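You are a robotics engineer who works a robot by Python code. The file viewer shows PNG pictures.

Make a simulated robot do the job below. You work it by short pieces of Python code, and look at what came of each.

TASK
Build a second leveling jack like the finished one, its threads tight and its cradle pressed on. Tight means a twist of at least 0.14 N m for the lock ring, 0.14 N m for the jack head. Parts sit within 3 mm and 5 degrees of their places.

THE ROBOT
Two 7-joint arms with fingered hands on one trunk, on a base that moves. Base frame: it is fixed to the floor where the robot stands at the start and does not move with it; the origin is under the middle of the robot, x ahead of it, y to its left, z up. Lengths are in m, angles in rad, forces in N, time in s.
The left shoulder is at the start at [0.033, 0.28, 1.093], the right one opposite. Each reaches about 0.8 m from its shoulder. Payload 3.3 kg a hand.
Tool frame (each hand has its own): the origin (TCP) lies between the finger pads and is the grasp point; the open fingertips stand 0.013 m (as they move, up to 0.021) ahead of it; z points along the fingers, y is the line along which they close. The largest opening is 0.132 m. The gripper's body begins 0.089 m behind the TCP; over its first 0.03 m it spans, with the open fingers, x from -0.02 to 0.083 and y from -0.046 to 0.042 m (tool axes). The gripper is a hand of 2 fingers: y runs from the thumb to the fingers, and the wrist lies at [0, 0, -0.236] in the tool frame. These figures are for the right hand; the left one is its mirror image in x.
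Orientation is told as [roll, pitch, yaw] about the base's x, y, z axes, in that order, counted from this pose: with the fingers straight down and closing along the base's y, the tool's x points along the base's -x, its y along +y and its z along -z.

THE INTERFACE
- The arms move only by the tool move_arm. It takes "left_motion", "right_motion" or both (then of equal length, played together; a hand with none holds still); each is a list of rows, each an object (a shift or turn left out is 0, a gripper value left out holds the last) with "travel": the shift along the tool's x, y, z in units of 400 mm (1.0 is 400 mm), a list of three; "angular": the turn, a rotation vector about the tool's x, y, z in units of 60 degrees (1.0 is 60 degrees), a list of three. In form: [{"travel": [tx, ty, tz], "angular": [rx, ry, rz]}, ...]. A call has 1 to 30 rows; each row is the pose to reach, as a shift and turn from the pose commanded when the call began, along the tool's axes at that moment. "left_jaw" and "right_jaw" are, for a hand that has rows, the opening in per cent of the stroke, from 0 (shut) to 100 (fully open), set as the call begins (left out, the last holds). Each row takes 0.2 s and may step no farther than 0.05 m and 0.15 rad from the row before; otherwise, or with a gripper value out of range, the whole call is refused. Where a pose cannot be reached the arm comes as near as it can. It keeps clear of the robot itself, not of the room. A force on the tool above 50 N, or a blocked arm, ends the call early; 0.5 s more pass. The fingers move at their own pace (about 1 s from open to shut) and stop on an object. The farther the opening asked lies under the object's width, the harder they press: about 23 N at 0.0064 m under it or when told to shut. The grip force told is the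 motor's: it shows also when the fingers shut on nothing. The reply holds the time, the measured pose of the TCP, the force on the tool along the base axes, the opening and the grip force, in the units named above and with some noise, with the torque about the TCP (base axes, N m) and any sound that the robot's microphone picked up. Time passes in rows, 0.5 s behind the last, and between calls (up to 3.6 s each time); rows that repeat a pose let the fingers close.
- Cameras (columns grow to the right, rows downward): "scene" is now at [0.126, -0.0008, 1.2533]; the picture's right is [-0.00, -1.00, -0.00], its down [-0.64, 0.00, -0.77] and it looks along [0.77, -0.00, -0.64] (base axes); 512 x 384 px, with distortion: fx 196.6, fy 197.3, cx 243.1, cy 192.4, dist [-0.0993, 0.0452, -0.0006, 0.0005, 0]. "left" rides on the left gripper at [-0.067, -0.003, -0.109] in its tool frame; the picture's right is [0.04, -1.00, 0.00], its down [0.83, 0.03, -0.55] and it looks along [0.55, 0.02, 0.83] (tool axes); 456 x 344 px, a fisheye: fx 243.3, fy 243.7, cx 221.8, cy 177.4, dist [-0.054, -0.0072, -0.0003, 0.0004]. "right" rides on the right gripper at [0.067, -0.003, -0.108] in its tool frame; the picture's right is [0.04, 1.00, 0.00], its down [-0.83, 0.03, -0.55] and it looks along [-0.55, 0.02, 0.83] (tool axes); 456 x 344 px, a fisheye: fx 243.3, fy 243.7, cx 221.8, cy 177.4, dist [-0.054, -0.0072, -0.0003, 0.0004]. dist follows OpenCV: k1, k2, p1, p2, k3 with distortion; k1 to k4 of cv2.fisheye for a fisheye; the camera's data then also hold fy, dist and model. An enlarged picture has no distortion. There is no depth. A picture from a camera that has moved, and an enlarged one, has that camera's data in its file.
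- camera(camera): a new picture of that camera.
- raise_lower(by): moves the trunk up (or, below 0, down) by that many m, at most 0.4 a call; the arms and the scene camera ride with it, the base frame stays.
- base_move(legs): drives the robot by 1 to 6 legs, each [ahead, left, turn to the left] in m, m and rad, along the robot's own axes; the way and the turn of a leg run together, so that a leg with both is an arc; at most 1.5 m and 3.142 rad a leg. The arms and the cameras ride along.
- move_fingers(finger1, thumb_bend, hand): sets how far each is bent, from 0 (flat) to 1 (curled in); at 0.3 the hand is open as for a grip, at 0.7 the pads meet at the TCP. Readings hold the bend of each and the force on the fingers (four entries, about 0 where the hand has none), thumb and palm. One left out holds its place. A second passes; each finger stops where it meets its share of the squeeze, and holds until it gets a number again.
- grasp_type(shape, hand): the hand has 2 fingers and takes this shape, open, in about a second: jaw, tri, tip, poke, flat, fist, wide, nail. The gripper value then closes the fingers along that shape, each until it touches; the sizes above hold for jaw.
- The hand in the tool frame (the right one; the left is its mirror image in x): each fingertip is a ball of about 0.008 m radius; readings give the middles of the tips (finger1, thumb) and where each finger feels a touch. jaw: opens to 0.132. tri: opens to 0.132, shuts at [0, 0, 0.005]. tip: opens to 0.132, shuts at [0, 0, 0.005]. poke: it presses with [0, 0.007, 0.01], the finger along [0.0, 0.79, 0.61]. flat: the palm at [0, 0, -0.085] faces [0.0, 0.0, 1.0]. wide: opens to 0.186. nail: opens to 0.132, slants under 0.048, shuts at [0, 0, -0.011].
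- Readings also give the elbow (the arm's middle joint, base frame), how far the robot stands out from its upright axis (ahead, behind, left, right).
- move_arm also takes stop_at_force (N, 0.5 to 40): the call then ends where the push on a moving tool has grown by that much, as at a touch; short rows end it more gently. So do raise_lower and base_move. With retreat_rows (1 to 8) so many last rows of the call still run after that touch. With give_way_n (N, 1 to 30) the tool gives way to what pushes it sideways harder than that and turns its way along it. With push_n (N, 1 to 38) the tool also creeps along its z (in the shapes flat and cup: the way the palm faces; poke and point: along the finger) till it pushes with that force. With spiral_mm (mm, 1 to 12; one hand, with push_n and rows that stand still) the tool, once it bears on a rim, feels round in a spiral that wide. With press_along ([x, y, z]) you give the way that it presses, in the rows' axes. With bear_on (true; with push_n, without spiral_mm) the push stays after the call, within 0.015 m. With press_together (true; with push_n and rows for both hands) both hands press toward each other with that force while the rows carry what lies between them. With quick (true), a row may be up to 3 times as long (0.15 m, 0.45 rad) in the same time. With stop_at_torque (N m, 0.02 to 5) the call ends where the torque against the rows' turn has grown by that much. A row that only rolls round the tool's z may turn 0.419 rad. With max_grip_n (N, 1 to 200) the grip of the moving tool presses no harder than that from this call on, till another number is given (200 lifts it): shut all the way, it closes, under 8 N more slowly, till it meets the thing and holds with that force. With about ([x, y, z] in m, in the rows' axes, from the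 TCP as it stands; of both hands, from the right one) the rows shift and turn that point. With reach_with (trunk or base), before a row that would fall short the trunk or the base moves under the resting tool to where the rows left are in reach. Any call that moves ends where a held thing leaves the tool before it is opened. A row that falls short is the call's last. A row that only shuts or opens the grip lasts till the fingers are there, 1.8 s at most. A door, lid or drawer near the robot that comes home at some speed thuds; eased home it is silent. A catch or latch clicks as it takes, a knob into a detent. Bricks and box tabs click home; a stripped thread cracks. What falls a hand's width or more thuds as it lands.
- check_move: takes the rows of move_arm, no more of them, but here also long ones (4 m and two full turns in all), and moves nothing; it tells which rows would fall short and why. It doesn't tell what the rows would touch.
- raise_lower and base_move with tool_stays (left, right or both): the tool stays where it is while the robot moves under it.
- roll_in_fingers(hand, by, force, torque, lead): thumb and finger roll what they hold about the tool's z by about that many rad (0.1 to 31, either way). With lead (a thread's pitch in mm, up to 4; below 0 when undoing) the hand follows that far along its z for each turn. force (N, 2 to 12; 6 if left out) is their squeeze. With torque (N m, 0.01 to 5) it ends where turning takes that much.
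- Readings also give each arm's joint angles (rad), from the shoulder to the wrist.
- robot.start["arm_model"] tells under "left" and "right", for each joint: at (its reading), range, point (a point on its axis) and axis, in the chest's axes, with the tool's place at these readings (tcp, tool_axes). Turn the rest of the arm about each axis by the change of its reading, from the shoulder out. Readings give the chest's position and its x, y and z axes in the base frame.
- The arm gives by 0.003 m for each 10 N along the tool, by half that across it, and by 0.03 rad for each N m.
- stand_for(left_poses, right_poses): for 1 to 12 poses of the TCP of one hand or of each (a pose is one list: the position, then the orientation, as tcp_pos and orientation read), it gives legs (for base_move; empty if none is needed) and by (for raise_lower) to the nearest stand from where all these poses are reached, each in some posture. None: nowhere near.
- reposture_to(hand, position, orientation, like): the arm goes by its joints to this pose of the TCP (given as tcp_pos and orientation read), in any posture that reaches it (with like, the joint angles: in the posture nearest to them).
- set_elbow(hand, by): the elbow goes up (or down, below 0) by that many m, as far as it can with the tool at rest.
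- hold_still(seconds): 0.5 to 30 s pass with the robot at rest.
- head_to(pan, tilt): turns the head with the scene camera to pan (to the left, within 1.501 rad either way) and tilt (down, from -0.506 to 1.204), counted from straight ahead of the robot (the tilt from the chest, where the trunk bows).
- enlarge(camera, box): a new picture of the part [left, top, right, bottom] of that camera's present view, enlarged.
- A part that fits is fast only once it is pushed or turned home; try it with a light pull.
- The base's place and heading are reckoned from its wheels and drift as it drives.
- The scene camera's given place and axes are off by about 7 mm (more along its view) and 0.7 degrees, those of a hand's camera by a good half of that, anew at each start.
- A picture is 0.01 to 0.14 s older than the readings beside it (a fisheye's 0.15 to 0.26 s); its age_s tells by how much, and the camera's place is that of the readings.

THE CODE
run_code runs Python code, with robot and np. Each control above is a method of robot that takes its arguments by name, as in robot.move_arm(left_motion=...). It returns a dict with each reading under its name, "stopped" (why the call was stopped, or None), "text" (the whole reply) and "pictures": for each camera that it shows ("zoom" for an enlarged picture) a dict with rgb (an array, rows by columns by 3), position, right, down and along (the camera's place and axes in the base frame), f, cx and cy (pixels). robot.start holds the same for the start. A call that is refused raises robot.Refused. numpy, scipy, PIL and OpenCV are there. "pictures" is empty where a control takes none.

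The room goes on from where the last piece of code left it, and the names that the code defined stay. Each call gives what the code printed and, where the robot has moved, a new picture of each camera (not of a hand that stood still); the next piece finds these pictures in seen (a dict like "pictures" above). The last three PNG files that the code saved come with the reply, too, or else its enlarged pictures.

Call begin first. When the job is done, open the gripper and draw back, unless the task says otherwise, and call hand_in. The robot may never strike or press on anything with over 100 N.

Request:
begin()

```text
The code runs in /workdir/runs/start0.
clock: 0.0
left_tcp_pos: [0.3978, 0.0956, 1.0969]
left_orientation: [-0.001, 0.002, 0.001]
left_contact_force: [-0.2, 0.1, 0.0]
left_moment: [-0.04, 0.01, -0.04]
left_gripper_width: 0.1319
left_gripper_force: 0.2
left_shape: jaw
left_bend: [0.3, 0.3]
left_finger forces: [0.1, 0.0, 0.1, 0.0, 0.0, 0.0]
left_fingertips: [[0.0001, 0.0743, 0.0051], [0.0002, -0.0749, 0.0055]]
left_joint angles: [2.726, -0.232, -2.431, 1.117, -1.206, 1.412, -2.044]
left_elbow: [0.1832, 0.1936, 1.3301]
right_tcp_pos: [0.3801, -0.152, 1.0601]
right_orientation: [0.001, 0.0, 0.0]
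right_contact_force: [-0.2, 0.6, -0.3]
right_moment: [0.03, 0.01, 0.0]
right_gripper_width: 0.1322
right_gripper_force: 0.1
right_shape: jaw
right_bend: [0.3, 0.3]
right_finger forces: [0.1, 0.0, 0.1, 0.0, 0.0, 0.0]
right_fingertips: [[0.0001, 0.0737, 0.0052], [-0.0001, -0.0742, 0.0052]]
right_joint angles: [2.604, 0.126, -2.037, 1.449, -1.463, 0.979, 1.138]
right_elbow: [0.2088, -0.2911, 1.3262]
trunk travel left (down, up): [-0.375, 0.386]
robot x, y, heading: [-0.0016, 0.0004, -0.0]
stands out: [0.489, 0.28, 0.342, 0.361]
chest position: [0.0184, -0.001, 1.0932]
chest axes: [[0.9977, 0.0, -0.0671], [0.0, 1.0, 0.0005], [0.0671, -0.0005, 0.9977]]
head pan, tilt: [-0.002, 0.693]
at 0 s; pictures: scene, right, left
```

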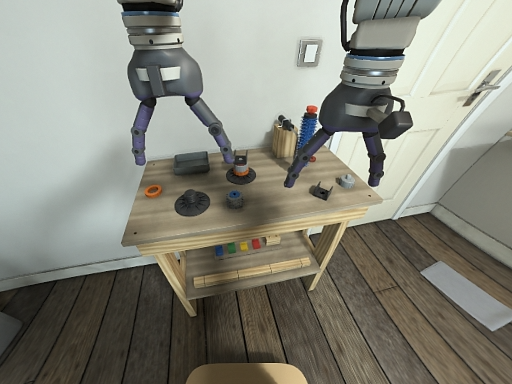

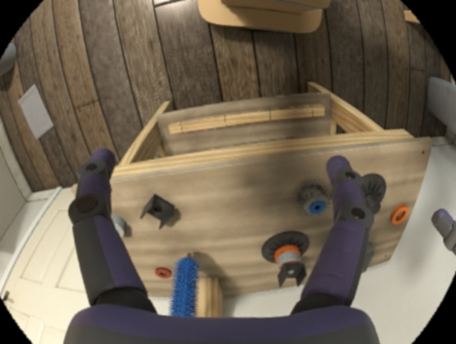

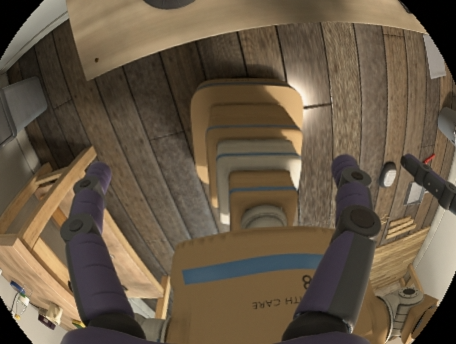

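```python
print(robot.start.keys())
for k,v in robot.start['pictures'].items():
    print(k,{a:b for a,b in v.items() if a!='rgb'})
print(robot.start['arm_model'])
r=robot.enlarge(camera='scene',box=[135,140,265,235])
r=robot.enlarge(camera='scene',box=[255,130,385,225])
r=robot.enlarge(camera='scene',box=[205,140,275,220])
print(r['text'])
```

```text
dict_keys(['stopped', 'text', 'clock', 'left_tcp_pos', 'left_orientation', 'left_contact_force', 'left_moment', 'left_gripper_width', 'left_gripper_force', 'left_shape', 'left_bend', 'left_finger forces', 'left_fingertips', 'left_joint angles', 'left_elbow', 'right_tcp_pos', 'right_orientation', 'right_contact_force', 'right_moment', 'right_gripper_width', 'right_gripper_force', 'right_shape', 'right_bend', 'right_finger forces', 'right_fingertips', 'right_joint angles', 'right_elbow', 'trunk travel left (down, up)', 'robot x, y, heading', 'stands out', 'chest position', 'chest axes', 'head pan, tilt', 'pictures', 'arm_model'])
scene {'position': array([ 1.2600e-01, -8.0000e-04,  1.2533e+00]), 'right': array([-1.4e-03, -1.0e+00, -5.0e-04]), 'down': array([-0.6416,  0.0013, -0.767 ]), 'along': array([ 0.767 , -0.0008, -0.6416]), 'f': 196.6, 'cx': 243.1, 'cy': 192.4, 'fy': 197.3, 'dist': array([-0.0993,  0.0452, -0.0006,  0.0005,  0.    ]), 'model': 'radial', 'age_s': 0.116}
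right {'position': array([ 0.3129, -0.1549,  1.1702]), 'right': array([-3.990e-02,  9.992e-01,  9.000e-04]), 'down': array([0.8335, 0.0328, 0.5516]), 'along': array([ 0.5511,  0.0228, -0.8342]), 'f': 243.3, 'cx': 221.8, 'cy': 177.4, 'fy': 243.7, 'dist': array([-0.054 , -0.0072, -0.0003,  0.0004]), 'model': 'fisheye', 'age_s': 0.169}
left {'position': array([0.4645, 0.0938, 1.2065]), 'right': array([-0.0409, -0.9992, -0.001 ]), 'down': array([-0.8317,  0.0335,  0.5542]), 'along': array([-0.5537,  0.0236, -0.8323]), 'f': 243.3, 'cx': 221.8, 'cy': 177.4, 'fy': 243.7, 'dist': array([-0.054 , -0.0072, -0.0003,  0.0004]), 'model': 'fisheye', 'age_s': 0.214}
{'left': {'at': [2.7262, -0.23178, -2.43089, 1.11701, -1.2062, 1.4118, -2.04396], 'range': [[-1.15192, 2.96706], [-0.40143, 2.56563], [-2.56563, 2.56563], [0.03491, 2.51327], [-1.46608, 1.46608], [-2.00713, 2.00713], [-3.00197, 3.00197]], 'point': [[0.016, 0.2147, 0.0007], [0.016, 0.2807, 0.0006], [0.05, 0.2607, 0.0786], [0.1473, 0.196, 0.2479], [0.2961, 0.0651, 0.2752], [0.359, 0.0969, 0.2683], [0.3628, 0.0969, 0.2134]], 'axis': [[0.0, -1.0, 0.0005], [-0.9165, 0.0002, 0.4001], [-0.3894, 0.2292, -0.8921], [0.6676, 0.7376, -0.1019], [-0.0719, -0.0724, -0.9948], [-0.4543, 0.8903, -0.032], [-0.0697, 0.0003, 0.9976]], 'slides': [False, False, False, False, False, False, False], 'tcp': [0.3754, 0.0969, 0.0325], 'tool_axes': [[-0.9976, 0.0003, -0.0697], [0.0003, 1.0, -0.0002], [0.0697, -0.0003, -0.9976]]}, 'right': {'at': [2.60386, 0.12636, -2.0368, 1.4481, -1.46189, 0.97948, 1.13761], 'range': [[-1.15192, 2.96706], [-0.40143, 2.56563], [-2.56563, 2.56563], [0.03491, 2.51327], [-1.46608, 1.46608], [-2.00713, 2.00713], [-3.00197, 3.00197]], 'point': [[0.0159, -0.2136, 0.0009], [0.0159, -0.2797, 0.0009], [0.0601, -0.2907, 0.0755],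 [0.1756, -0.2912, 0.2458], [0.2877, -0.1267, 0.265], [0.3437, -0.1514, 0.2294], [0.3475, -0.1515, 0.1745]], 'axis': [[0.0, -1.0, 0.0005], [0.8608, -0.0003, -0.509], [0.5049, -0.1256, 0.854], [-0.7402, 0.446, 0.5032], [0.4468, -0.2331, 0.8637], [0.4191, 0.9075, 0.0281], [0.0697, -0.0013, -0.9976]], 'slides': [False, False, False, False, False, False, False], 'tcp': [0.3601, -0.1517, -0.0064], 'tool_axes': [[-0.9976, 0.0003, -0.0697], [0.0004, 1.0, -0.0013], [0.0697, -0.0013, -0.9976]]}}
4.78 times; it has an f, cx and cy of its own
at 0 s; pictures: 002_zoom.png, 003_zoom.png, 004_zoom.png
```

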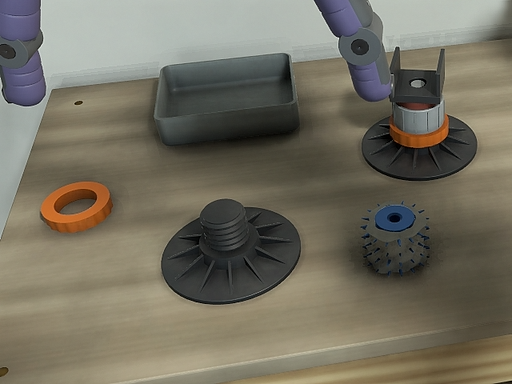

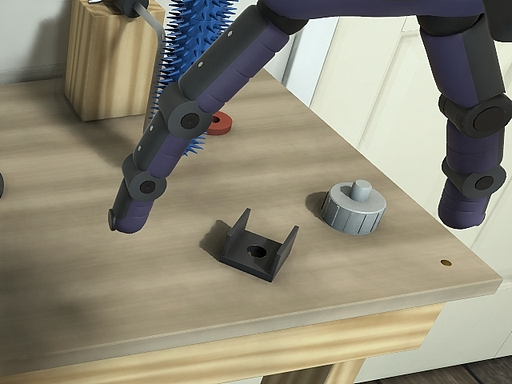

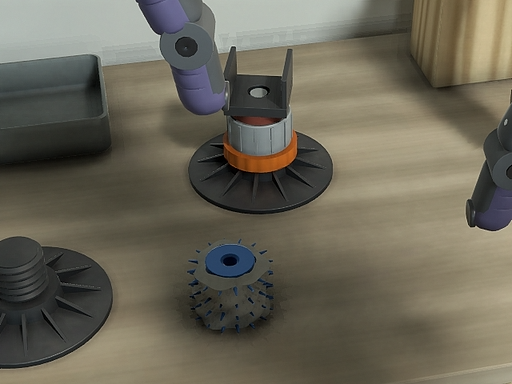

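```python
import cv2, numpy as np
from PIL import Image, ImageDraw
from scipy.spatial.transform import Rotation as Rot
np.set_printoptions(precision=4,suppress=True,linewidth=150)
def ray(p,u,v):
    f=p['f']; fy=p.get('fy',f)
    K=np.array([[f,0,p['cx']],[0,fy,p['cy']],[0,0,1.]])
    pt=np.array([[[u,v]]],float)
    m=p.get('model')
    if m=='fisheye':
        n=cv2.fisheye.undistortPoints(pt,K,np.array(p['dist'],float))[0,0]
    elif m=='radial':
        n=cv2.undistortPointsIter(pt,K,np.array(p['dist'],float),None,None,(3,100,1e-9))[0,0]
    else:
        n=np.array([(u-p['cx'])/f,(v-p['cy'])/fy])
    d=n[0]*np.array(p['right'])+n[1]*np.array(p['down'])+np.array(p['along'])
    return np.array(p['position']),d/np.linalg.norm(d)
def proj(p,X):
    X=np.atleast_2d(np.array(X,float))-np.array(p['position'])
    c=np.stack([X@np.array(p['right']),X@np.array(p['down']),X@np.array(p['along'])],1)
    f=p['f']; fy=p.get('fy',f)
    K=np.array([[f,0,p['cx']],[0,fy,p['cy']],[0,0,1.]])
    m=p.get('model')
    if m=='fisheye':
        return cv2.fisheye.projectPoints(c[None],np.zeros(3),np.zeros(3),K,np.array(p['dist'],float))[0][0]
    if m=='radial':
        return cv2.projectPoints(c,np.zeros(3),np.zeros(3),K,np.array(p['dist'],float))[0][:,0]
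    return np.stack([c[:,0]/c[:,2]*f+p['cx'],c[:,1]/c[:,2]*fy+p['cy']],1)
def onz(p,u,v,z):
    o,d=ray(p,u,v); return o+d*(z-o[2])/d[2]
def tri(rays):
    A=np.zeros((3,3));b=np.zeros(3)
    for o,d in rays:
        M=np.eye(3)-np.outer(d,d);A+=M;b+=M@o
    X=np.linalg.solve(A,b)
    return X,[np.linalg.norm(np.cross(X-o,d)) for o,d in rays]
S=robot.start['pictures']
for name,a,b in [('orange',(153,190),(400,215)),('blue',(235,194),(317,207)),('cradle',(321,194),(159,208)),('red',(311,159),(163,273)),('screwFL',(135,234),(425,152))]:
    print(name,tri([ray(S['scene'],*a),ray(S['right'],*b)]))
print({k:v for k,v in r['pictures']['zoom'].items() if k!='rgb'})
r=robot.enlarge(camera='right',box=[250,160,420,290])
r=robot.enlarge(camera='right',box=[90,180,240,300])
```

```text
orange (array([0.6293, 0.3025, 0.8393]), [np.float64(0.003123263847161807), np.float64(0.0031232638471617867)])
blue (array([0.5672, 0.0214, 0.8738]), [np.float64(0.003574388707305513), np.float64(0.0035743887073053033)])
cradle (array([ 0.6005, -0.255 ,  0.8463]), [np.float64(0.0031061266031697727), np.float64(0.0031061266031695905)])
red (array([ 0.8045, -0.2746,  0.8544]), [np.float64(0.0036687601186751466), np.float64(0.0036687601186753543)])
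screwFL (array([0.4509, 0.2928, 0.835 ]), [np.float64(3.024822412440567e-05), np.float64(3.024822412432944e-05)])
{'position': array([ 0.126 , -0.0008,  1.2533]), 'right': array([-0.0014, -1.    , -0.0005]), 'down': array([-0.6416,  0.0013, -0.767 ]), 'along': array([ 0.767 , -0.0008, -0.6416]), 'f': 939.1, 'cx': 270.9, 'cy': 251.8, 'age_s': 0.116}
at 0 s; pictures: 005_zoom.png, 006_zoom.png
```

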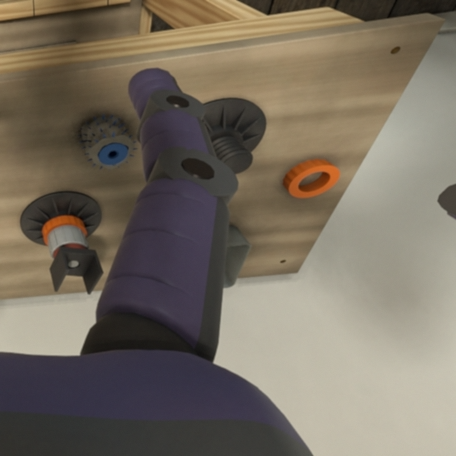

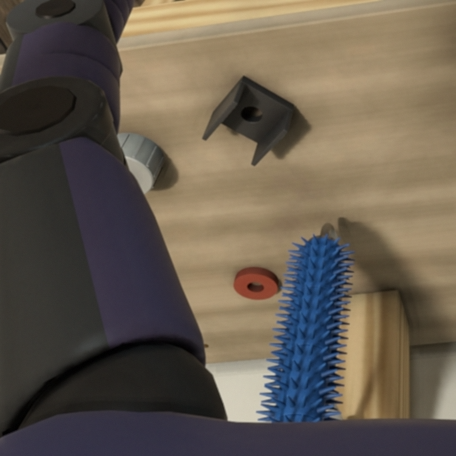

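```python
R0=np.diag([-1.,1,-1])
def Rof(o): return Rot.from_euler('xyz',o).as_matrix()@R0
def Oof(R): return Rot.from_matrix(R@R0.T).as_euler('xyz')
last=dict(robot.start)
def upd(r):
    global last
    for k,v in r.items():
        if k!='pictures': last[k]=v
    return r
def pose(h): return np.array(last[h+'_tcp_pos'],float),Rof(last[h+'_orientation'])
def rows_to(h,p,R,step=0.03,astep=0.12,n=None,p0=None,Rs=None):
    pc,Rc=pose(h)
    if p0 is not None: pc=p0
    if Rs is not None: Rc=Rs
    d=Rc.T@(np.array(p)-pc); w=Rot.from_matrix(Rc.T@R).as_rotvec()
    N=max(1,int(np.ceil(max(np.linalg.norm(d)/step,np.linalg.norm(w)/astep))))
    if n: N=n
    return [{'travel':list(map(float,d*(i/N)/0.4)),'angular':list(map(float,w*(i/N)/(np.pi/3)))} for i in range(1,N+1)]
def st(h,r=None):
    r=r or last
    print(h,'pos',np.array(r[h+'_tcp_pos']),'ori',np.array(r[h+'_orientation']),'F',r[h+'_contact_force'],'M',r[h+'_moment'],'w',r[h+'_gripper_width'],'gf',r[h+'_gripper_force'],'q',r[h+'_joint angles'],'stopped:',r.get('stopped'))
def go(h,p=None,o=None,jaw=None,step=0.03,astep=0.12,quiet=False,**kw):
    pc,Rc=pose(h)
    p=pc if p is None else np.array(p,float)
    R=Rc if o is None else (o if np.shape(o)==(3,3) else Rof(o))
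    while True:
        rows=rows_to(h,p,R,step,astep)
        a={h+'_motion':rows[:30]}
        if jaw is not None: a[h+'_jaw']=jaw
        r=upd(robot.move_arm(**a,**kw))
        if len(rows)<=30 or r['stopped']: break
    if not quiet: st(h)
    return r
def chk(h,p,o):
    rows=rows_to(h,p,Rof(o),n=6)
    r=robot.check_move(**{h+'_motion':rows}); print(r['text'][:700]); return r
chk('left',[0.36,0.40,1.15],[0,0,0]); chk('right',[0.36,-0.42,1.15],[0,0,0])
```

```text
left hand would fall short: row 4, 5, 6 (row 4: joint 3, 5 at its end (1 is at the shoulder); short by 0.053 m and 0.0 rad; the last pose is in reach with the trunk moved by 0.05 m; with reach_with the robot looks for a place from which the rows are in reach)
left fingertips at the last pose, as now bent (base frame): [[0.359, 0.475, 1.147], [0.359, 0.326, 1.147]]
right hand would fall short: row 4, 5, 6 (row 4: joint 3, 5 at its end (1 is at the shoulder); short by 0.033 m and 0.0 rad; another posture of the arm reaches the last pose; with reach_with the robot looks for a place from which the rows are in reach)
right fingertips at the last pose, as now bent (base frame): [[0.358, -0.346, 1.146], [0.358, -0.494, 1.147]]
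at 0 s; pictures: scene
```

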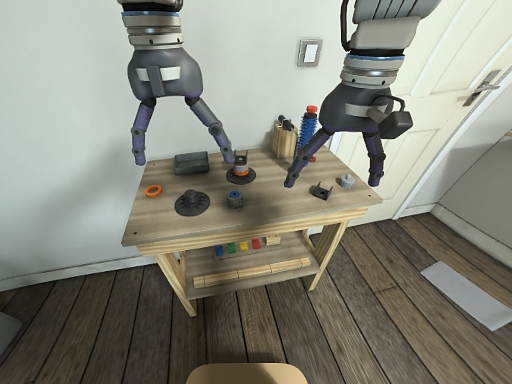

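```python
AM=robot.start['arm_model']
def fk_chest(h,q):
    m=AM[h]; R=np.eye(3); t=np.zeros(3); pts=[];axs=[]
    for i in range(7):
        a=np.array(m['axis'][i]);a=a/np.linalg.norm(a);p=np.array(m['point'][i])
        pts.append(R@p+t);axs.append(R@a)
        Ri=Rot.from_rotvec(a*(q[i]-m['at'][i])).as_matrix()
        t=t+R@(p-Ri@p);R=R@Ri
    return R@np.array(m['tcp'])+t,R@np.array(m['tool_axes']).T,np.array(pts),np.array(axs)
def chest(): return np.array(last['chest position']),np.array(last['chest axes']).T
def fk(h,q,ch=None):
    c,C=ch or chest()
    p,R,pts,axs=fk_chest(h,q)
    return C@p+c,C@R,pts@C.T+c,axs@C.T
for h in ['left','right']:
    p,R,pts,_=fk(h,last[h+'_joint angles']);print(p,Oof(R));print(pts)
from scipy.optimize import least_squares
def ik(h,p,R,q0,ch=None,wm=0.02):
    rg=np.array(AM[h]['range']); mid=rg.mean(1); hw=(rg[:,1]-rg[:,0])/2
    def f(q):
        pp,RR,_,_=fk(h,q,ch)
        return np.r_[(pp-p)*10,Rot.from_matrix(RR@R.T).as_rotvec()*3,wm*((q-mid)/hw)**3]
    s=least_squares(f,np.clip(q0,rg[:,0]+1e-3,rg[:,1]-1e-3),bounds=(rg[:,0],rg[:,1]))
    pp,RR,pts,_=fk(h,s.x,ch)
    return s.x,np.linalg.norm(pp-p),np.linalg.norm(Rot.from_matrix(RR@R.T).as_rotvec()),pts[3]
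c,C=chest()
for dz in [0,0.1,0.2,0.3]:
  for dx in [0,0.12]:
    ch=(c+[dx,0,dz],C)
    for h,p in [('left',[0.62,0.30,0.85]),('left',[0.56,0.16,0.87]),('right',[0.56,0.16,0.87]),('right',[0.8,-0.27,0.85]),('right',[0.6,-0.3,0.85])]:
        q,e,a,el=ik(h,np.array(p),Rof([0,0,0]),last[h+'_joint angles'],ch)
        print(dz,dx,h,p,q.round(2),round(e,4),round(a,3),el.round(2))
```

```text
[0.3951 0.0958 1.1004] [ 0.0004 -0.0023 -0.0006]
[[0.0344 0.2137 1.0929]
 [0.0344 0.2797 1.0929]
 [0.0736 0.2596 1.1684]
 [0.182  0.1948 1.3307]
 [0.3323 0.0639 1.3478]
 [0.3946 0.0957 1.3367]
 [0.3947 0.0957 1.2817]]
[ 0.3771 -0.153   1.0624] [-0.0026 -0.0025 -0.0011]
[[ 0.0343 -0.2146  1.0929]
 [ 0.0343 -0.2807  1.0929]
 [ 0.0834 -0.2917  1.1644]
 [ 0.2101 -0.2922  1.3265]
 [ 0.3231 -0.1277  1.338 ]
 [ 0.3766 -0.1524  1.2988]
 [ 0.3767 -0.1526  1.2437]]
0 0 left [0.62, 0.3, 0.85] [ 1.85  0.06 -2.57  0.48 -1.07  0.91 -2.52] 0.0336 0.117 [0.32 0.28 1.13]
0 0 left [0.56, 0.16, 0.87] [ 1.95 -0.19 -2.57  0.59 -1.09  1.01 -2.24] 0.0106 0.037 [0.31 0.21 1.16]
0 0 right [0.56, 0.16, 0.87] [ 2.03 -0.4  -2.34  0.83 -0.63  0.76  1.64] 0.1 0.316 [ 0.28 -0.15  1.18]
0 0 right [0.8, -0.27, 0.85] [ 1.76  0.02 -2.57  0.33 -0.73  0.8   0.83] 0.1316 0.392 [ 0.33 -0.27  1.11]
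0 0 right [0.6, -0.3, 0.85] [ 1.87  0.06 -2.57  0.5  -1.1   0.93  0.6 ] 0.024 0.084 [ 0.32 -0.28  1.14]
0 0.12 left [0.62, 0.3, 0.85] [ 2.08  0.34 -2.34  1.2  -1.14  0.6  -2.32] 0.0 0.0 [0.42 0.36 1.2 ]
0 0.12 left [0.56, 0.16, 0.87] [ 2.17  0.17 -2.16  1.52 -1.1   0.55 -1.82] 0.0 0.0 [0.41 0.31 1.23]
0 0.12 right [0.56, 0.16, 0.87] [ 2.03 -0.4  -1.94  1.02 -1.06  0.53  1.56] 0.0664 0.22 [ 0.4  -0.14  1.18]
0 0.12 right [0.8, -0.27, 0.85] [ 1.82  0.01 -2.57  0.43 -0.94  0.88  0.74] 0.0634 0.212 [ 0.44 -0.27  1.12]
0 0.12 right [0.6, -0.3, 0.85] [ 2.09  0.42 -2.26  1.34 -1.19  0.51  0.87] 0.0 0.0 [ 0.41 -0.38  1.2 ]
0.1 0 left [0.62, 0.3, 0.85] [ 1.64  0.05 -2.57  0.39 -0.9   0.84 -2.44] 0.034 0.111 [0.33 0.28 1.17]
0.1 0 left [0.56, 0.16, 0.87] [ 1.71 -0.2  -2.57  0.48 -0.98  0.89 -2.2 ] 0.009 0.03 [0.32 0.21 1.19]
0.1 0 right [0.56, 0.16, 0.87] [ 1.77 -0.4  -2.22  0.75 -0.79  0.49  1.42] 0.1043 0.318 [ 0.29 -0.15  1.21]
0.1 0 right [0.8, -0.27, 0.85] [ 1.59  0.02 -2.57  0.28 -0.63  0.72  0.87] 0.1401 0.379 [ 0.32 -0.27  1.16]
0.1 0 right [0.6, -0.3, 0.85] [ 1.65  0.05 -2.57  0.41 -0.94  0.85  0.69] 0.0236 0.078 [ 0.33 -0.28  1.17]
0.1 0.12 left [0.62, 0.3, 0.85] [ 1.81  0.37 -2.22  1.11 -1.1   0.4  -2.35] 0.0 0.0 [0.43 0.36 1.22]
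0.1 0.12 left [0.56, 0.16, 0.87] [ 1.89  0.18 -2.12  1.47 -1.09  0.3  -1.85] 0.0 0.0 [0.44 0.31 1.25]
0.1 0.12 right [0.56, 0.16, 0.87] [ 1.67 -0.4  -1.76  0.89 -1.21  0.12  1.32] 0.0682 0.222 [ 0.41 -0.14  1.2 ]
0.1 0.12 right [0.8, -0.27, 0.85] [ 1.63  0.01 -2.57  0.35 -0.8   0.8   0.8 ] 0.0665 0.205 [ 0.45 -0.27  1.17]
0.1 0.12 right [0.6, -0.3, 0.85] [ 1.8   0.45 -2.13  1.26 -1.15  0.29  0.83] 0.0 0.0 [ 0.43 -0.39  1.22]
0.2 0 left [0.62, 0.3, 0.85] [ 1.43  0.05 -2.57  0.31 -0.72  0.74 -2.35] 0.0463 0.134 [0.32 0.28 1.21]
0.2 0 left [0.56, 0.16, 0.87] [ 1.49 -0.2  -2.57  0.38 -0.85  0.75 -2.16] 0.0184 0.057 [0.31 0.21 1.23]
0.2 0 right [0.56, 0.16, 0.87] [ 1.52 -0.4  -2.14  0.63 -0.82  0.27  1.24] 0.1161 0.332 [ 0.29 -0.14  1.25]
0.2 0 right [0.8, -0.27, 0.85] [ 1.44  0.02 -2.57  0.25 -0.52  0.62  0.92] 0.1601 0.381 [ 0.32 -0.27  1.21]
0.2 0 right [0.6, -0.3, 0.85] [ 1.43  0.05 -2.57  0.32 -0.74  0.75  0.78] 0.0351 0.104 [ 0.32 -0.28  1.21]
0.2 0.12 left [0.62, 0.3, 0.85] [ 1.52  0.28 -2.17  0.82 -1.01  0.33 -2.47] 0.0 0.0 [0.44 0.34 1.24]
0.2 0.12 left [0.56, 0.16, 0.87] [ 1.59  0.15 -2.06  1.25 -1.08  0.11 -2.01] 0.0 0.0 [0.44 0.3  1.27]
0.2 0.12 right [0.56, 0.16, 0.87] [ 0.98 -0.4  -0.82  0.65 -1.07 -1.05  0.35] 0.0703 0.237 [ 0.37 -0.15  1.15]
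0.2 0.12 right [0.8, -0.27, 0.85] [ 1.44  0.01 -2.57  0.29 -0.65  0.7   0.86] 0.0816 0.222 [ 0.44 -0.27  1.21]
0.2 0.12 right [0.6, -0.3, 0.85] [ 1.48  0.39 -1.96  0.97 -1.12  0.12  0.64] 0.0 0.0 [ 0.43 -0.37  1.24]
0.3 0 left [0.62, 0.3, 0.85] [ 1.25  0.05 -2.57  0.25 -0.54  0.62 -2.27] 0.0733 0.177 [0.3  0.28 1.26]
0.3 0 left [0.56, 0.16, 0.87] [ 1.27 -0.18 -2.57  0.3  -0.68  0.6  -2.13] 0.0409 0.109 [0.29 0.21 1.27]
0.3 0 right [0.56, 0.16, 0.87] [ 0.9  -0.4  -0.66  0.45 -0.44 -0.98 -0.4 ] 0.1343 0.299 [ 0.24 -0.15  1.23]
0.3 0 right [0.8, -0.27, 0.85] [ 1.3   0.03 -2.57  0.23 -0.42  0.52  0.95] 0.1927 0.392 [ 0.3  -0.27  1.27]
0.3 0 right [0.6, -0.3, 0.85] [ 1.24  0.05 -2.57  0.26 -0.56  0.63  0.86] 0.0613 0.151 [ 0.29 -0.28  1.26]
0.3 0.12 left [0.62, 0.3, 0.85] [ 1.2   0.05 -2.57  0.28 -0.64  0.66 -2.32] 0.0053 0.014 [0.41 0.28 1.25]
0.3 0.12 left [0.56, 0.16, 0.87] [ 1.28  0.04 -1.99  0.8  -1.02  0.02 -2.3 ] 0.0 0.0 [0.42 0.26 1.28]
0.3 0.12 right [0.56, 0.16, 0.87] [ 0.76 -0.4  -0.81  0.63 -0.57 -1.08 -0.14] 0.0847 0.22 [ 0.34 -0.15  1.21]
0.3 0.12 right [0.8, -0.27, 0.85] [ 1.27  0.01 -2.57  0.24 -0.5   0.58  0.92] 0.1109 0.254 [ 0.42 -0.27  1.27]
0.3 0.12 right [0.6, -0.3, 0.85] [ 1.23  0.11 -2.33  0.42 -0.79  0.46  0.66] 0.0001 0.0 [ 0.42 -0.29  1.26]
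at 0 s; pictures: none, as the robot has not moved
```

```python
sc=S['scene']
for n,uv in dict(FL=(121,243),FR=(383,200),BL=(146,162),BR=(322,143),base=(192,203),ring=(153,192),head=(346,184),cradle=(321,195),fin=(241,175),spk=(235,204),red=(311,160),tray=(192,170),block=(284,156)).items():
    print(n,onz(sc,*uv,0.835))
print(onz(sc,246,363,0.25),onz(sc,246,363,0.15))
r=upd(robot.raise_lower(by=0.12)); st('left');st('right');print(r['chest position'],r['chest axes'],r['stands out'])
chk('left',[0.36,0.42,1.08],[0,0,0]); chk('right',[0.36,-0.44,1.08],[0,0,0])
```

```text
FL [0.4209 0.3185 0.835 ]
FR [ 0.5859 -0.4619  0.835 ]
BL [0.8246 0.4056 0.835 ]
BR [ 0.9985 -0.3858  0.835 ]
base [0.5747 0.1591 0.835 ]
ring [0.6286 0.3045 0.835 ]
head [ 0.6719 -0.3701  0.835 ]
cradle [ 0.6121 -0.2591  0.835 ]
fin [0.7263 0.0063 0.835 ]
spk [0.5703 0.0239 0.835 ]
red [ 0.8364 -0.2863  0.835 ]
tray [0.7611 0.1964 0.835 ]
block [ 0.8683 -0.1772  0.835 ]
[ 0.2614 -0.0118  0.25  ] [ 0.2749 -0.0129  0.15  ]
left pos [0.398  0.0967 1.2174] ori [0.001 0.004 0.001] F [0.3, 0.2, 0.7] M [-0.02, 0.0, 0.01] w 0.1319 gf 0.1 q [2.754, -0.183, -2.56, 1.255, -0.569, 1.424, -1.534] stopped: None
right pos [ 0.381  -0.1516  1.1809] ori [0.001 0.    0.   ] F [0.4, -0.8, 0.7] M [-0.01, 0.03, -0.02] w 0.1322 gf 0.1 q [2.553, 0.094, -2.077, 1.386, -1.468, 0.998, 1.084] stopped: None
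[0.0088, 0.0009, 1.2102] [[0.9997, 0.0, -0.0249], [0.0, 1.0, 0.0003], [0.0249, -0.0003, 0.9997]] [0.49, 0.28, 0.34, 0.354]
every row is in reach
left fingertips at the last pose, as now bent (base frame): [[0.36, 0.494, 1.076], [0.359, 0.345, 1.076]]
every row is in reach
right fingertips at the last pose, as now bent (base frame): [[0.358, -0.367, 1.076], [0.358, -0.515, 1.076]]
at 2 s; pictures: scene, right, left
```

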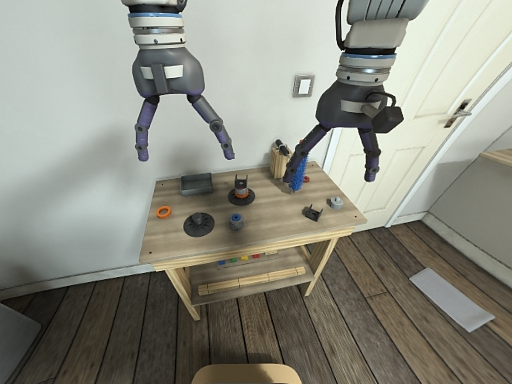

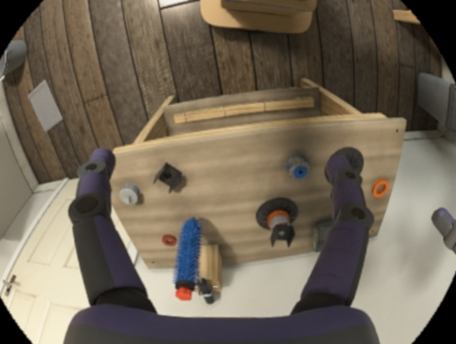

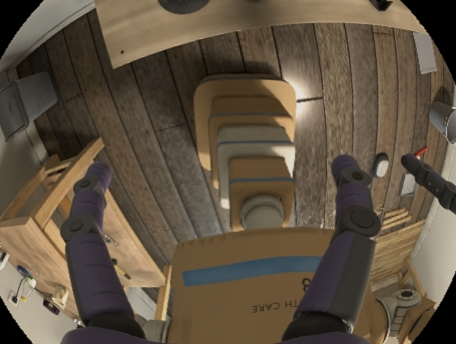

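```python
go('left',[0.36,0.42,1.10],[0,0,0]); go('right',[0.36,-0.44,1.10],[0,0,0])
Z={}
def zoom(cam,u,v,hw,hh=None,name=None):
    if hh is None: hh=hw*0.75
    W,H=(512,384) if cam=='scene' else (456,344)
    b=[int(max(0,u-hw)),int(max(0,v-hh)),int(min(W,u+hw)),int(min(H,v+hh))]
    r=robot.enlarge(camera=cam,box=b); p=r['pictures']['zoom']
    if name: Z[name]=p
    return p
zoom('scene',241,190,32,name='fin0'); zoom('scene',300,175,55,name='cor0'); zoom('scene',185,210,42,name='base0')
```

```text
left pos [0.3612 0.4214 1.0986] ori [-0.003  0.002  0.001] F [0.2, 0.6, -0.2] M [0.01, 0.0, 0.02] w 0.1319 gf 0.0 q [2.704, 0.744, -2.578, 1.735, -1.363, 0.696, -2.48] stopped: None
right pos [ 0.3608 -0.4415  1.0997] ori [0.004 0.    0.   ] F [-0.2, -0.2, 0.5] M [0.02, 0.0, 0.04] w 0.1322 gf 0.2 q [2.69, 0.773, -2.581, 1.656, -1.426, 0.684, 0.548] stopped: None
at 8 s; pictures: scene, right, left, 016_zoom.png, 017_zoom.png, 018_zoom.png
```

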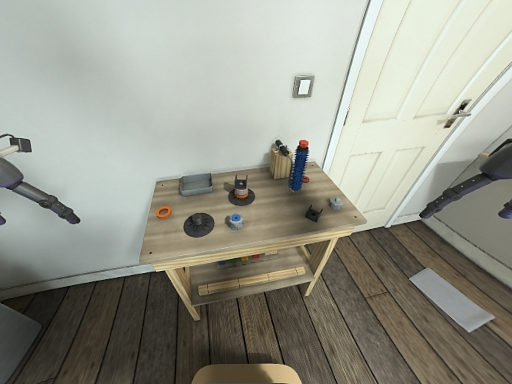

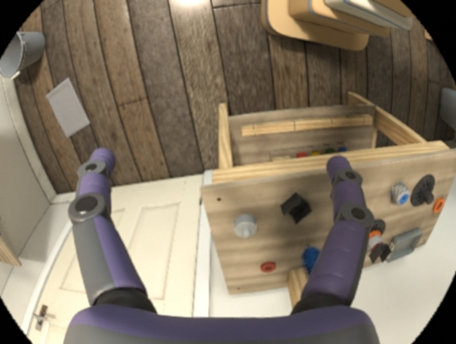

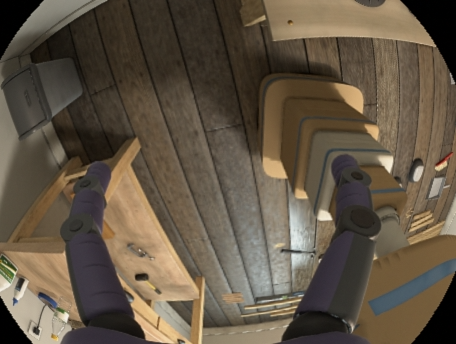

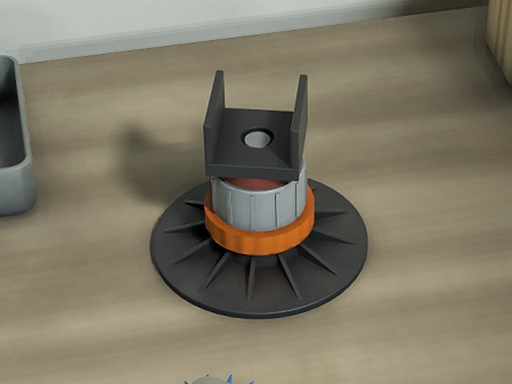

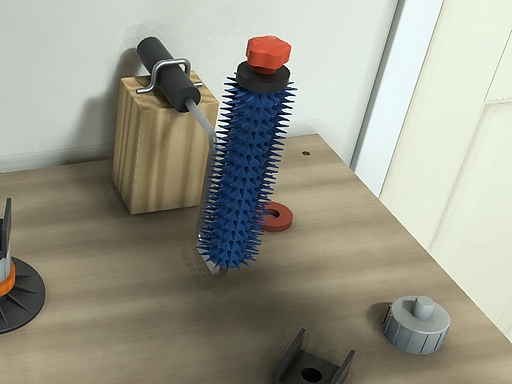

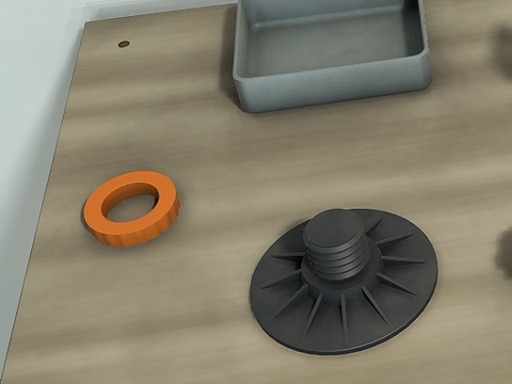

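```python
s1=seen['scene']
print('roller top',tri([ray(S['scene'],311,108),ray(Z['cor0'],268,47)]))
print('roller bottom',onz(Z['cor0'],222,275,0.835),'washer',onz(Z['cor0'],272,212,0.84))
for n,uv in dict(FL=(139.5,260),FR=(367.5,220),BL=(155,179),BR=(314,161)).items(): print(n,onz(s1,*uv,0.835))
r=upd(robot.base_move(legs=[[0.0,0.0,0.208],[0.14,0.0,0.0]])); print(r['stopped'],r['robot x, y, heading']);st('left');st('right')
```

```text
roller top (array([ 0.749 , -0.2139,  1.0718]), [np.float64(0.0014661944937332254), np.float64(0.0014661944937330671)])
roller bottom [ 0.757  -0.2209  0.835 ] washer [ 0.8522 -0.2908  0.84  ]
FL [0.4314 0.3214 0.835 ]
FR [ 0.5945 -0.4708  0.835 ]
BL [0.8576 0.4177 0.835 ]
BR [ 1.019 -0.383  0.835]
None [0.1401, 0.0323, 0.209]
left pos [0.4006 0.5173 1.1   ] ori [-0.001 -0.009  0.213] F [-0.2, -0.5, 0.2] M [-0.02, 0.0, -0.01] w 0.1319 gf 0.0 q [2.712, 0.754, -2.576, 1.745, -1.363, 0.689, -2.475] stopped: None
right pos [ 0.5834 -0.3258  1.1023] ori [0.    0.001 0.21 ] F [-0.4, 0.7, -0.4] M [0.01, 0.01, 0.0] w 0.1322 gf 0.0 q [2.693, 0.773, -2.58, 1.662, -1.429, 0.682, 0.552] stopped: None
at 10 s; pictures: scene, right, left
```

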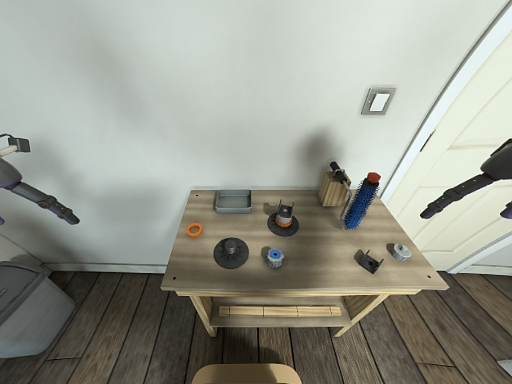

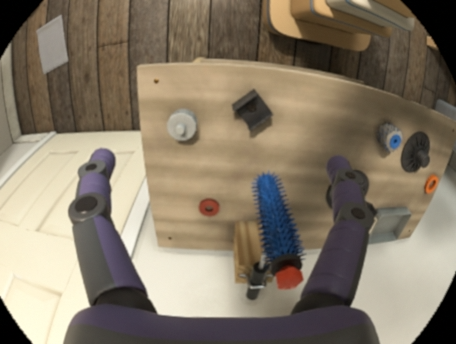

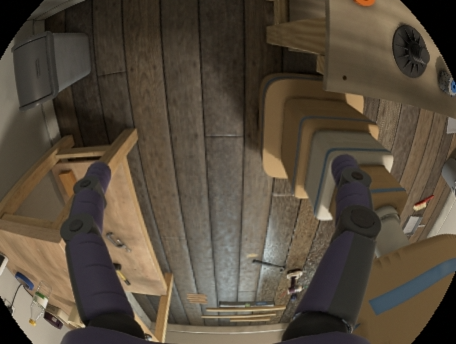

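```python
zoom('right',182,125,36,36,name='head1'); zoom('right',252,112,36,36,name='crad1'); zoom('right',209,207,36,36,name='wash1')
print({k:v for k,v in Z['head1'].items() if k!='rgb'})
```

```text
{'position': array([ 0.5183, -0.343 ,  1.211 ]), 'right': array([-0.2523,  0.9677,  0.001 ]), 'down': array([0.8058, 0.2095, 0.5539]), 'along': array([ 0.5359,  0.1405, -0.8326]), 'f': 1373.8, 'cx': 473.8, 'cy': 548.3, 'age_s': 0.163}
at 10 s; pictures: 022_zoom.png, 023_zoom.png, 024_zoom.png
```

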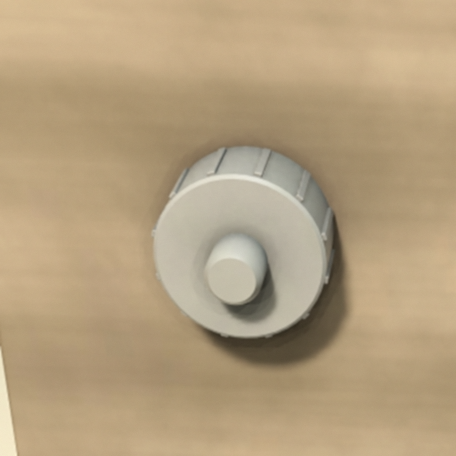

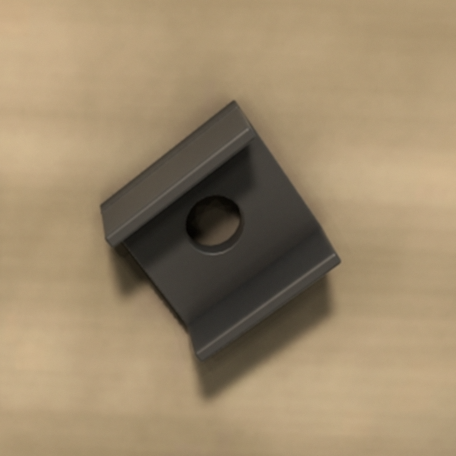

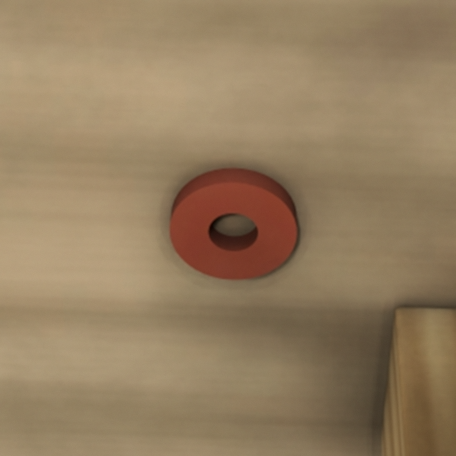

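```python
zoom('scene',284,218,32,name='fin1'); zoom('scene',231,252,32,name='base1'); zoom('scene',195,230,32,name='ring1')
print({k:v for k,v in Z['fin1'].items() if k!='rgb'})
```

```text
{'position': array([0.248 , 0.0531, 1.3746]), 'right': array([ 0.2088, -0.978 , -0.0001]), 'down': array([-0.6262, -0.1336, -0.7681]), 'along': array([ 0.7512,  0.1604, -0.6403]), 'f': 1540.2, 'cx': -70.1, 'cy': -11.9, 'age_s': 0.111}
at 10 s; pictures: 025_zoom.png, 026_zoom.png, 027_zoom.png
```

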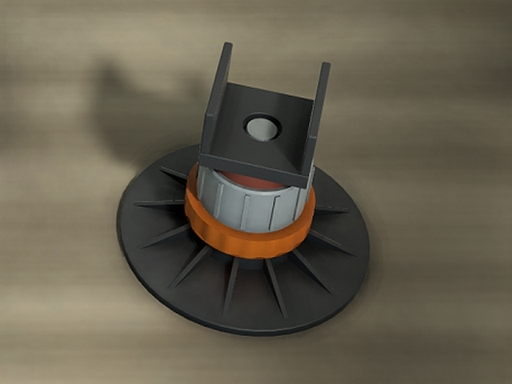

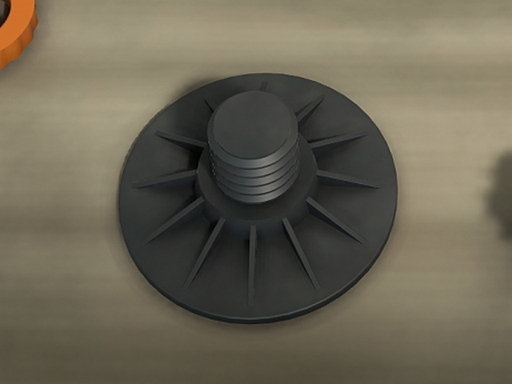

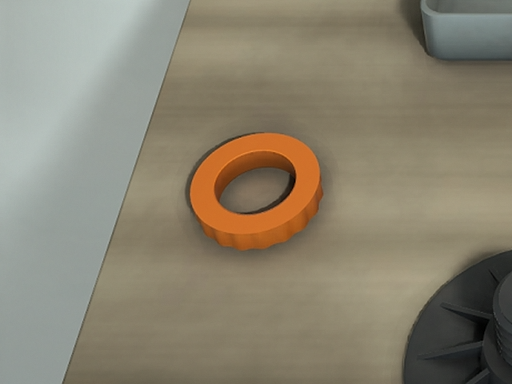

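```python
def circ(p,uvs,z):
    P=np.array([onz(p,u,v,z)[:2] for u,v in uvs])
    A=np.c_[2*P,np.ones(len(P))];s=np.linalg.lstsq(A,(P**2).sum(1),rcond=None)[0]
    r=np.sqrt(s[2]+s[0]**2+s[1]**2)
    return np.r_[s[:2],z],round(2*r,4),np.abs(np.linalg.norm(P-s[:2],axis=1)-r).max().round(4)
T=0.833
print('plate',circ(Z['base1'],[(120,200),(265,73),(397,185),(250,318),(160,110),(360,270),(160,285)],T+0.004))
for z in [0.865,0.87,0.875,0.88]: print('stud',circ(Z['base1'],[(207,128),(253,91),(297,125),(253,160)],z))
print('ring out',circ(Z['ring1'],[(190,195),(262,133),(321,172),(245,234)],T+0.012))
print('ring in',circ(Z['ring1'],[(215,190),(262,151),(296,174),(248,214)],T+0.012))
print('fin plate',circ(Z['fin1'],[(118,220),(368,245),(265,331),(170,150),(160,297),(340,305)],T+0.004))
print('head',circ(Z['head1'],[(154,255),(235,176),(327,255),(245,337)],T+0.025))
print('pin',circ(Z['head1'],[(207,280),(232,258),(257,281),(232,304)],T+0.04))
print('washer',circ(Z['wash1'],[(171,230),(233,182),(297,230),(233,279)],T+0.008),circ(Z['wash1'],[(209,231),(233,213),(257,231),(233,250)],T+0.008))
print('cradle hole',circ(Z['crad1'],[(186,224),(214,195),(244,224),(214,255)],T+0.008))
for uv in [(110,245),(252,131),(199,358),(341,262)]: print(onz(Z['crad1'],*uv,T+0.035))
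print('fin pin',tri([ray(Z['fin1'],262,128),ray(Z['fin0'],258,137)]))
print('stud top',tri([ray(Z['base1'],252,125),ray(Z['base0'],334,229)]))
print(last['chest position'],last['chest axes'],last['stands out'])
```

```text
plate (array([0.5855, 0.1641, 0.837 ]), np.float64(0.1121), np.float64(0.0008))
stud (array([0.5943, 0.1677, 0.865 ]), np.float64(0.0342), np.float64(0.0008))
stud (array([0.5909, 0.1666, 0.87  ]), np.float64(0.0338), np.float64(0.0008))
stud (array([0.5875, 0.1654, 0.875 ]), np.float64(0.0335), np.float64(0.0008))
stud (array([0.5841, 0.1643, 0.88  ]), np.float64(0.0331), np.float64(0.0008))
ring out (array([0.6403, 0.3095, 0.845 ]), np.float64(0.057), np.float64(0.0))
ring in (array([0.6403, 0.3096, 0.845 ]), np.float64(0.0354), np.float64(0.0001))
fin plate (array([0.7393, 0.0119, 0.837 ]), np.float64(0.1138), np.float64(0.0006))
head (array([ 0.6704, -0.3681,  0.858 ]), np.float64(0.0463), np.float64(0.0002))
pin (array([ 0.6706, -0.3683,  0.873 ]), np.float64(0.013), np.float64(0.0001))
washer (array([ 0.8363, -0.2856,  0.841 ]), np.float64(0.0417), np.float64(0.0001)) (array([ 0.8364, -0.2859,  0.841 ]), np.float64(0.0159), np.float64(0.0001))
cradle hole (array([ 0.6175, -0.2673,  0.841 ]), np.float64(0.0165), np.float64(0.0002))
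[ 0.622  -0.2976  0.868 ]
[ 0.5857 -0.2715  0.868 ]
[ 0.6459 -0.2654  0.868 ]
[ 0.6111 -0.2379  0.868 ]
fin pin (array([0.7691, 0.0076, 0.8752]), [np.float64(0.0016067312026086043), np.float64(0.0016067312026085362)])
stud top (array([0.6079, 0.1702, 0.8459]), [np.float64(0.0019529881990810708), np.float64(0.0019529881990811514)])
[0.1464, 0.031, 1.2127] [[0.9774, 0.2101, -0.0228], [-0.2102, 0.9777, 0.0001], [0.0223, 0.0047, 0.9997]] [0.448, 0.291, 0.545, 0.549]
at 10 s; pictures: none, as the robot has not moved
```

```python
TH=0.209
Rt=Rot.from_euler('z',TH).as_matrix()
def W(u,v,z): return Rt@np.array([u,v,z])
def U(p): return Rt.T@np.array(p)
def O(yaw=0,pitch=0,roll=0): return Rot.from_euler('xyz',[roll,pitch,yaw+TH]).as_matrix()@R0
def chk(h,p,R,n=8):
    if np.shape(R)!=(3,3): R=Rof(R)
    r=robot.check_move(**{h+'_motion':rows_to(h,p,R,n=n)}); print(r['text'].split('\n')[0][:500]); return r
print(U(pose('right')[0]),U(pose('left')[0]))
for p,R in [(W(0.55,-0.22,1.0),O()),(W(0.55,-0.22,0.92),O(0,-0.6)),(W(0.55,-0.22,0.92),O(0.4,-0.6))]:
    print(ik('right',p,R,last['right_joint angles']))
    robot.check_move
    rows=rows_to('right',p,R,n=8); print(robot.check_move(right_motion=rows)['text'][:300])
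```

```text
[ 0.5031 -0.4398  1.1023] [0.4992 0.4229 1.1   ]
(array([ 2.1915,  0.3801, -2.1687,  1.7247, -1.1393,  0.495 ,  1.2871]), np.float64(4.683570417892395e-06), np.float64(2.2805819263617022e-05), array([ 0.4727, -0.2732,  1.358 ]))
every row is in reach
right fingertips at the last pose, as now bent (base frame): [[0.568, -0.029, 0.995], [0.599, -0.174, 0.995]]
(array([ 1.9383,  0.4268, -2.1915,  2.31  , -1.1516, -0.6473,  1.8186]), np.float64(2.851006922282212e-05), np.float64(7.02978441930795e-05), array([ 0.4995, -0.281 ,  1.2915]))
every row is in reach
right fingertips at the last pose, as now bent (base frame): [[0.571, -0.028, 0.916], [0.602, -0.173, 0.916]]
(array([ 1.6287,  0.8866, -1.7922,  2.2969, -1.0336, -0.5965,  0.8664]), np.float64(2.150954039214858e-05), np.float64(4.230605041797688e-05), array([ 0.4655, -0.3995,  1.215 ]))
every row is in reach
right fingertips at the last pose, as now bent (base frame): [[0.544, -0.039, 0.916], [0.629, -0.16, 0.916]]
at 10 s; pictures: scene
```

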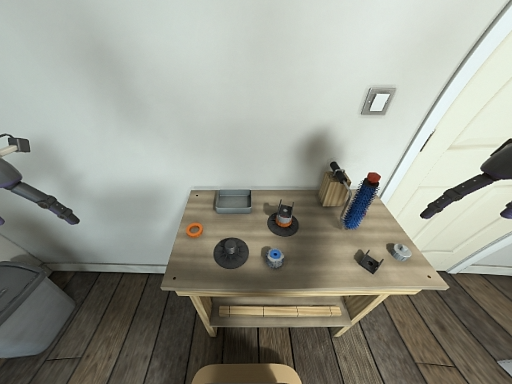

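```python
def cam(h):
    r=robot.camera(camera=h); upd(r); return r['pictures'][h]
def shot(h,X,half=38,name=None,full=None):
    p=full or cam(h)
    u,v=proj(p,X)[0]
    z=zoom(h,u,v,half,half if h!='scene' else half*0.75,name=name)
    if h!='scene': z['tcp']=pose(h); z['hand']=h
    return z
go('right',W(0.53,-0.22,1.04),O())
go('right',W(0.55,-0.22,0.92),O(0,-0.6))
r=robot.camera(camera='right'); print(r.keys(), r['text'][:300])
FIN=np.array([0.73,0.008,0.835])
shot('right',FIN+[0,0,0.045],60,'fin2');
```

```text
right pos [ 0.5637 -0.1063  1.0384] ori [-0.002  0.003  0.21 ] F [0.9, 0.2, 0.1] M [0.03, -0.02, 0.01] w 0.1322 gf 0.1 q [2.316, 0.422, -2.135, 1.834, -1.178, 0.569, 1.337] stopped: None
right pos [ 0.5833 -0.1007  0.9223] ori [ 0.003 -0.602  0.206] F [0.4, 0.0, 0.2] M [0.0, 0.02, 0.01] w 0.1322 gf 0.1 q [1.969, 0.41, -2.217, 2.339, -1.143, -0.653, 1.857] stopped: None
dict_keys(['stopped', 'text', 'taken', 'pictures']) taken
at 15 s; pictures: scene, right, 036_zoom.png
```

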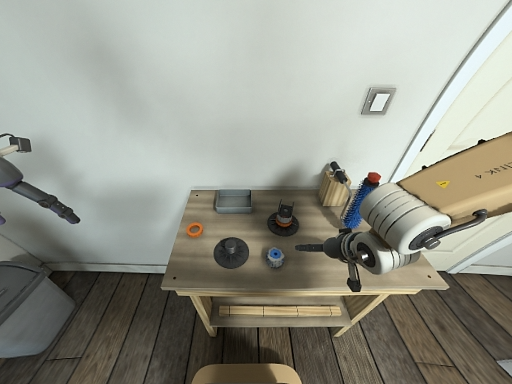

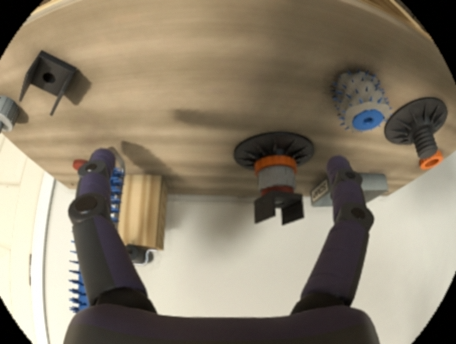

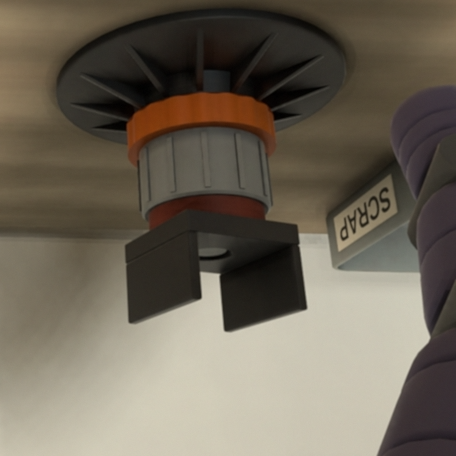

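```python
go('right',W(0.52,-0.22,1.04),O())
RING=np.array([0.635,0.307,0.845]); STUD=np.array([0.585,0.164,0.878])
print(U(RING),U(STUD),U(np.r_[last['robot x, y, heading'][:2],0]))
c,C=chest()
for du,dv,dz in [(0.04,0.2,0),(0.04,0.24,0),(0.04,0.24,-0.05),(0.05,0.28,-0.05)]:
    ch=(c+W(du,dv,dz),C)
    for n,p in [('ring',RING),('stud',STUD),('studhigh',STUD+[0,0,0.1])]:
        q,e,a,el=ik('right',p,O(),last['right_joint angles'],ch); print(du,dv,dz,n,q.round(2),round(e,4),round(a,3))
    for yaw,name in [(-np.pi/2,'fromleft'),(-np.pi/4,'fromleftfront')]:
      for flip in [0,1]:
        # holder pointing along yaw direction, tilted 50 deg
        R=O(yaw,-0.87)@Rot.from_euler('z',np.pi*flip).as_matrix()
        p=STUD*[1,1,0]+[0,0,0.85]-W(np.cos(yaw),np.sin(yaw),0)*0.048
        q,e,a,el=ik('left',p,R,last['left_joint angles'],ch); print('   L',name,flip,q.round(2),round(e,4),round(a,3),U(el).round(2))
```

```text
right pos [ 0.5551 -0.1047  1.0403] ori [0.    0.002 0.212] F [-0.5, 0.4, 0.6] M [0.01, 0.01, 0.01] w 0.1322 gf 0.1 q [2.279, 0.456, -2.044, 1.869, -1.253, 0.539, 1.353] stopped: None
[0.6849 0.1686 0.845 ] [0.6063 0.0391 0.878 ] [0.1433 0.0025 0.    ]
0.04 0.2 0 ring [ 1.63 -0.4  -2.57  0.6  -0.82  0.78  1.33] 0.0123 0.04
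0.04 0.2 0 stud [ 1.8   0.21 -2.09  1.49 -1.11  0.24  1.29] 0.0 0.0
0.04 0.2 0 studhigh [ 2.09  0.2  -2.14  1.57 -1.11  0.49  1.35] 0.0 0.0
   L fromleft 0 [ 1.55 -0.11 -2.5   1.14  0.23  0.31 -3.  ] 0.0 0.0 [0.49 0.43 1.18]
   L fromleft 1 [ 1.16  0.04 -1.48  1.04 -0.72  0.16 -0.72] 0.0 0.0 [0.47 0.47 1.09]
   L fromleftfront 0 [ 1.37 -0.11 -2.04  1.62 -0.38 -0.85 -2.63] 0.0 0.0 [0.48 0.43 1.14]
   L fromleftfront 1 [ 0.73  0.04 -1.38  1.63 -0.24 -1.01 -0.53] 0.0 0.0 [0.4  0.47 1.  ]
0.04 0.24 0 ring [ 1.57 -0.38 -2.57  0.47 -0.94  0.82  1.15] 0.0025 0.008
0.04 0.24 0 stud [ 1.81  0.32 -2.1   1.55 -1.11  0.22  1.23] 0.0 0.0
0.04 0.24 0 studhigh [ 2.1   0.31 -2.16  1.63 -1.13  0.46  1.28] 0.0 0.0
   L fromleft 0 [ 1.49 -0.21 -2.43  0.99  0.14  0.36 -3.  ] 0.0 0.0 [0.48 0.44 1.17]
   L fromleft 1 [ 1.19 -0.11 -1.54  0.87 -0.68  0.2  -0.69] 0.0 0.0 [0.47 0.46 1.1 ]
   L fromleftfront 0 [ 1.32 -0.22 -1.98  1.45 -0.43 -0.82 -2.65] 0.0 0.0 [0.47 0.43 1.13]
   L fromleftfront 1 [ 0.77 -0.09 -1.42  1.47 -0.2  -0.99 -0.51] 0.0 0.0 [0.4  0.47 1.01]
0.04 0.24 -0.05 ring [ 1.75 -0.34 -2.56  0.66 -0.89  0.88  1.25] 0.0001 0.0
0.04 0.24 -0.05 stud [ 1.96  0.32 -2.13  1.61 -1.12  0.33  1.27] 0.0 0.0
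0.04 0.24 -0.05 studhigh [ 2.24  0.29 -2.19  1.61 -1.14  0.6   1.26] 0.0 0.0
   L fromleft 0 [ 1.63 -0.15 -2.32  1.15  0.05  0.33 -3.  ] 0.0 0.0 [0.49 0.46 1.16]
   L fromleft 1 [ 1.29 -0.05 -1.52  1.04 -0.72  0.16 -0.55] 0.0 0.0 [0.48 0.48 1.08]
   L fromleftfront 0 [ 1.4  -0.2  -1.83  1.55 -0.66 -0.83 -2.54] 0.0 0.0 [0.48 0.44 1.1 ]
   L fromleftfront 1 [ 0.88 -0.11 -1.34  1.57 -0.53 -1.08 -0.22] 0.0 0.0 [0.43 0.46 0.98]
0.05 0.28 -0.05 ring [ 1.76 -0.15 -2.25  0.83 -1.12  0.59  1.06] 0.0 0.0
0.05 0.28 -0.05 stud [ 1.98  0.45 -2.14  1.7  -1.13  0.29  1.21] 0.0 0.0
0.05 0.28 -0.05 studhigh [ 2.27  0.41 -2.21  1.7  -1.16  0.57  1.2 ] 0.0 0.0
   L fromleft 0 [ 1.58 -0.25 -2.27  1.04 -0.02  0.34 -2.99] 0.0 0.0 [0.49 0.47 1.14]
   L fromleft 1 [ 1.3  -0.18 -1.56  0.92 -0.69  0.17 -0.53] 0.0 0.0 [0.49 0.48 1.08]
   L fromleftfront 0 [ 1.34 -0.33 -1.78  1.39 -0.67 -0.84 -2.6 ] 0.0 0.0 [0.47 0.44 1.09]
   L fromleftfront 1 [ 0.86 -0.24 -1.37  1.43 -0.41 -1.09 -0.32] 0.0 0.0 [0.43 0.47 0.99]
at 16 s; pictures: scene, right
```

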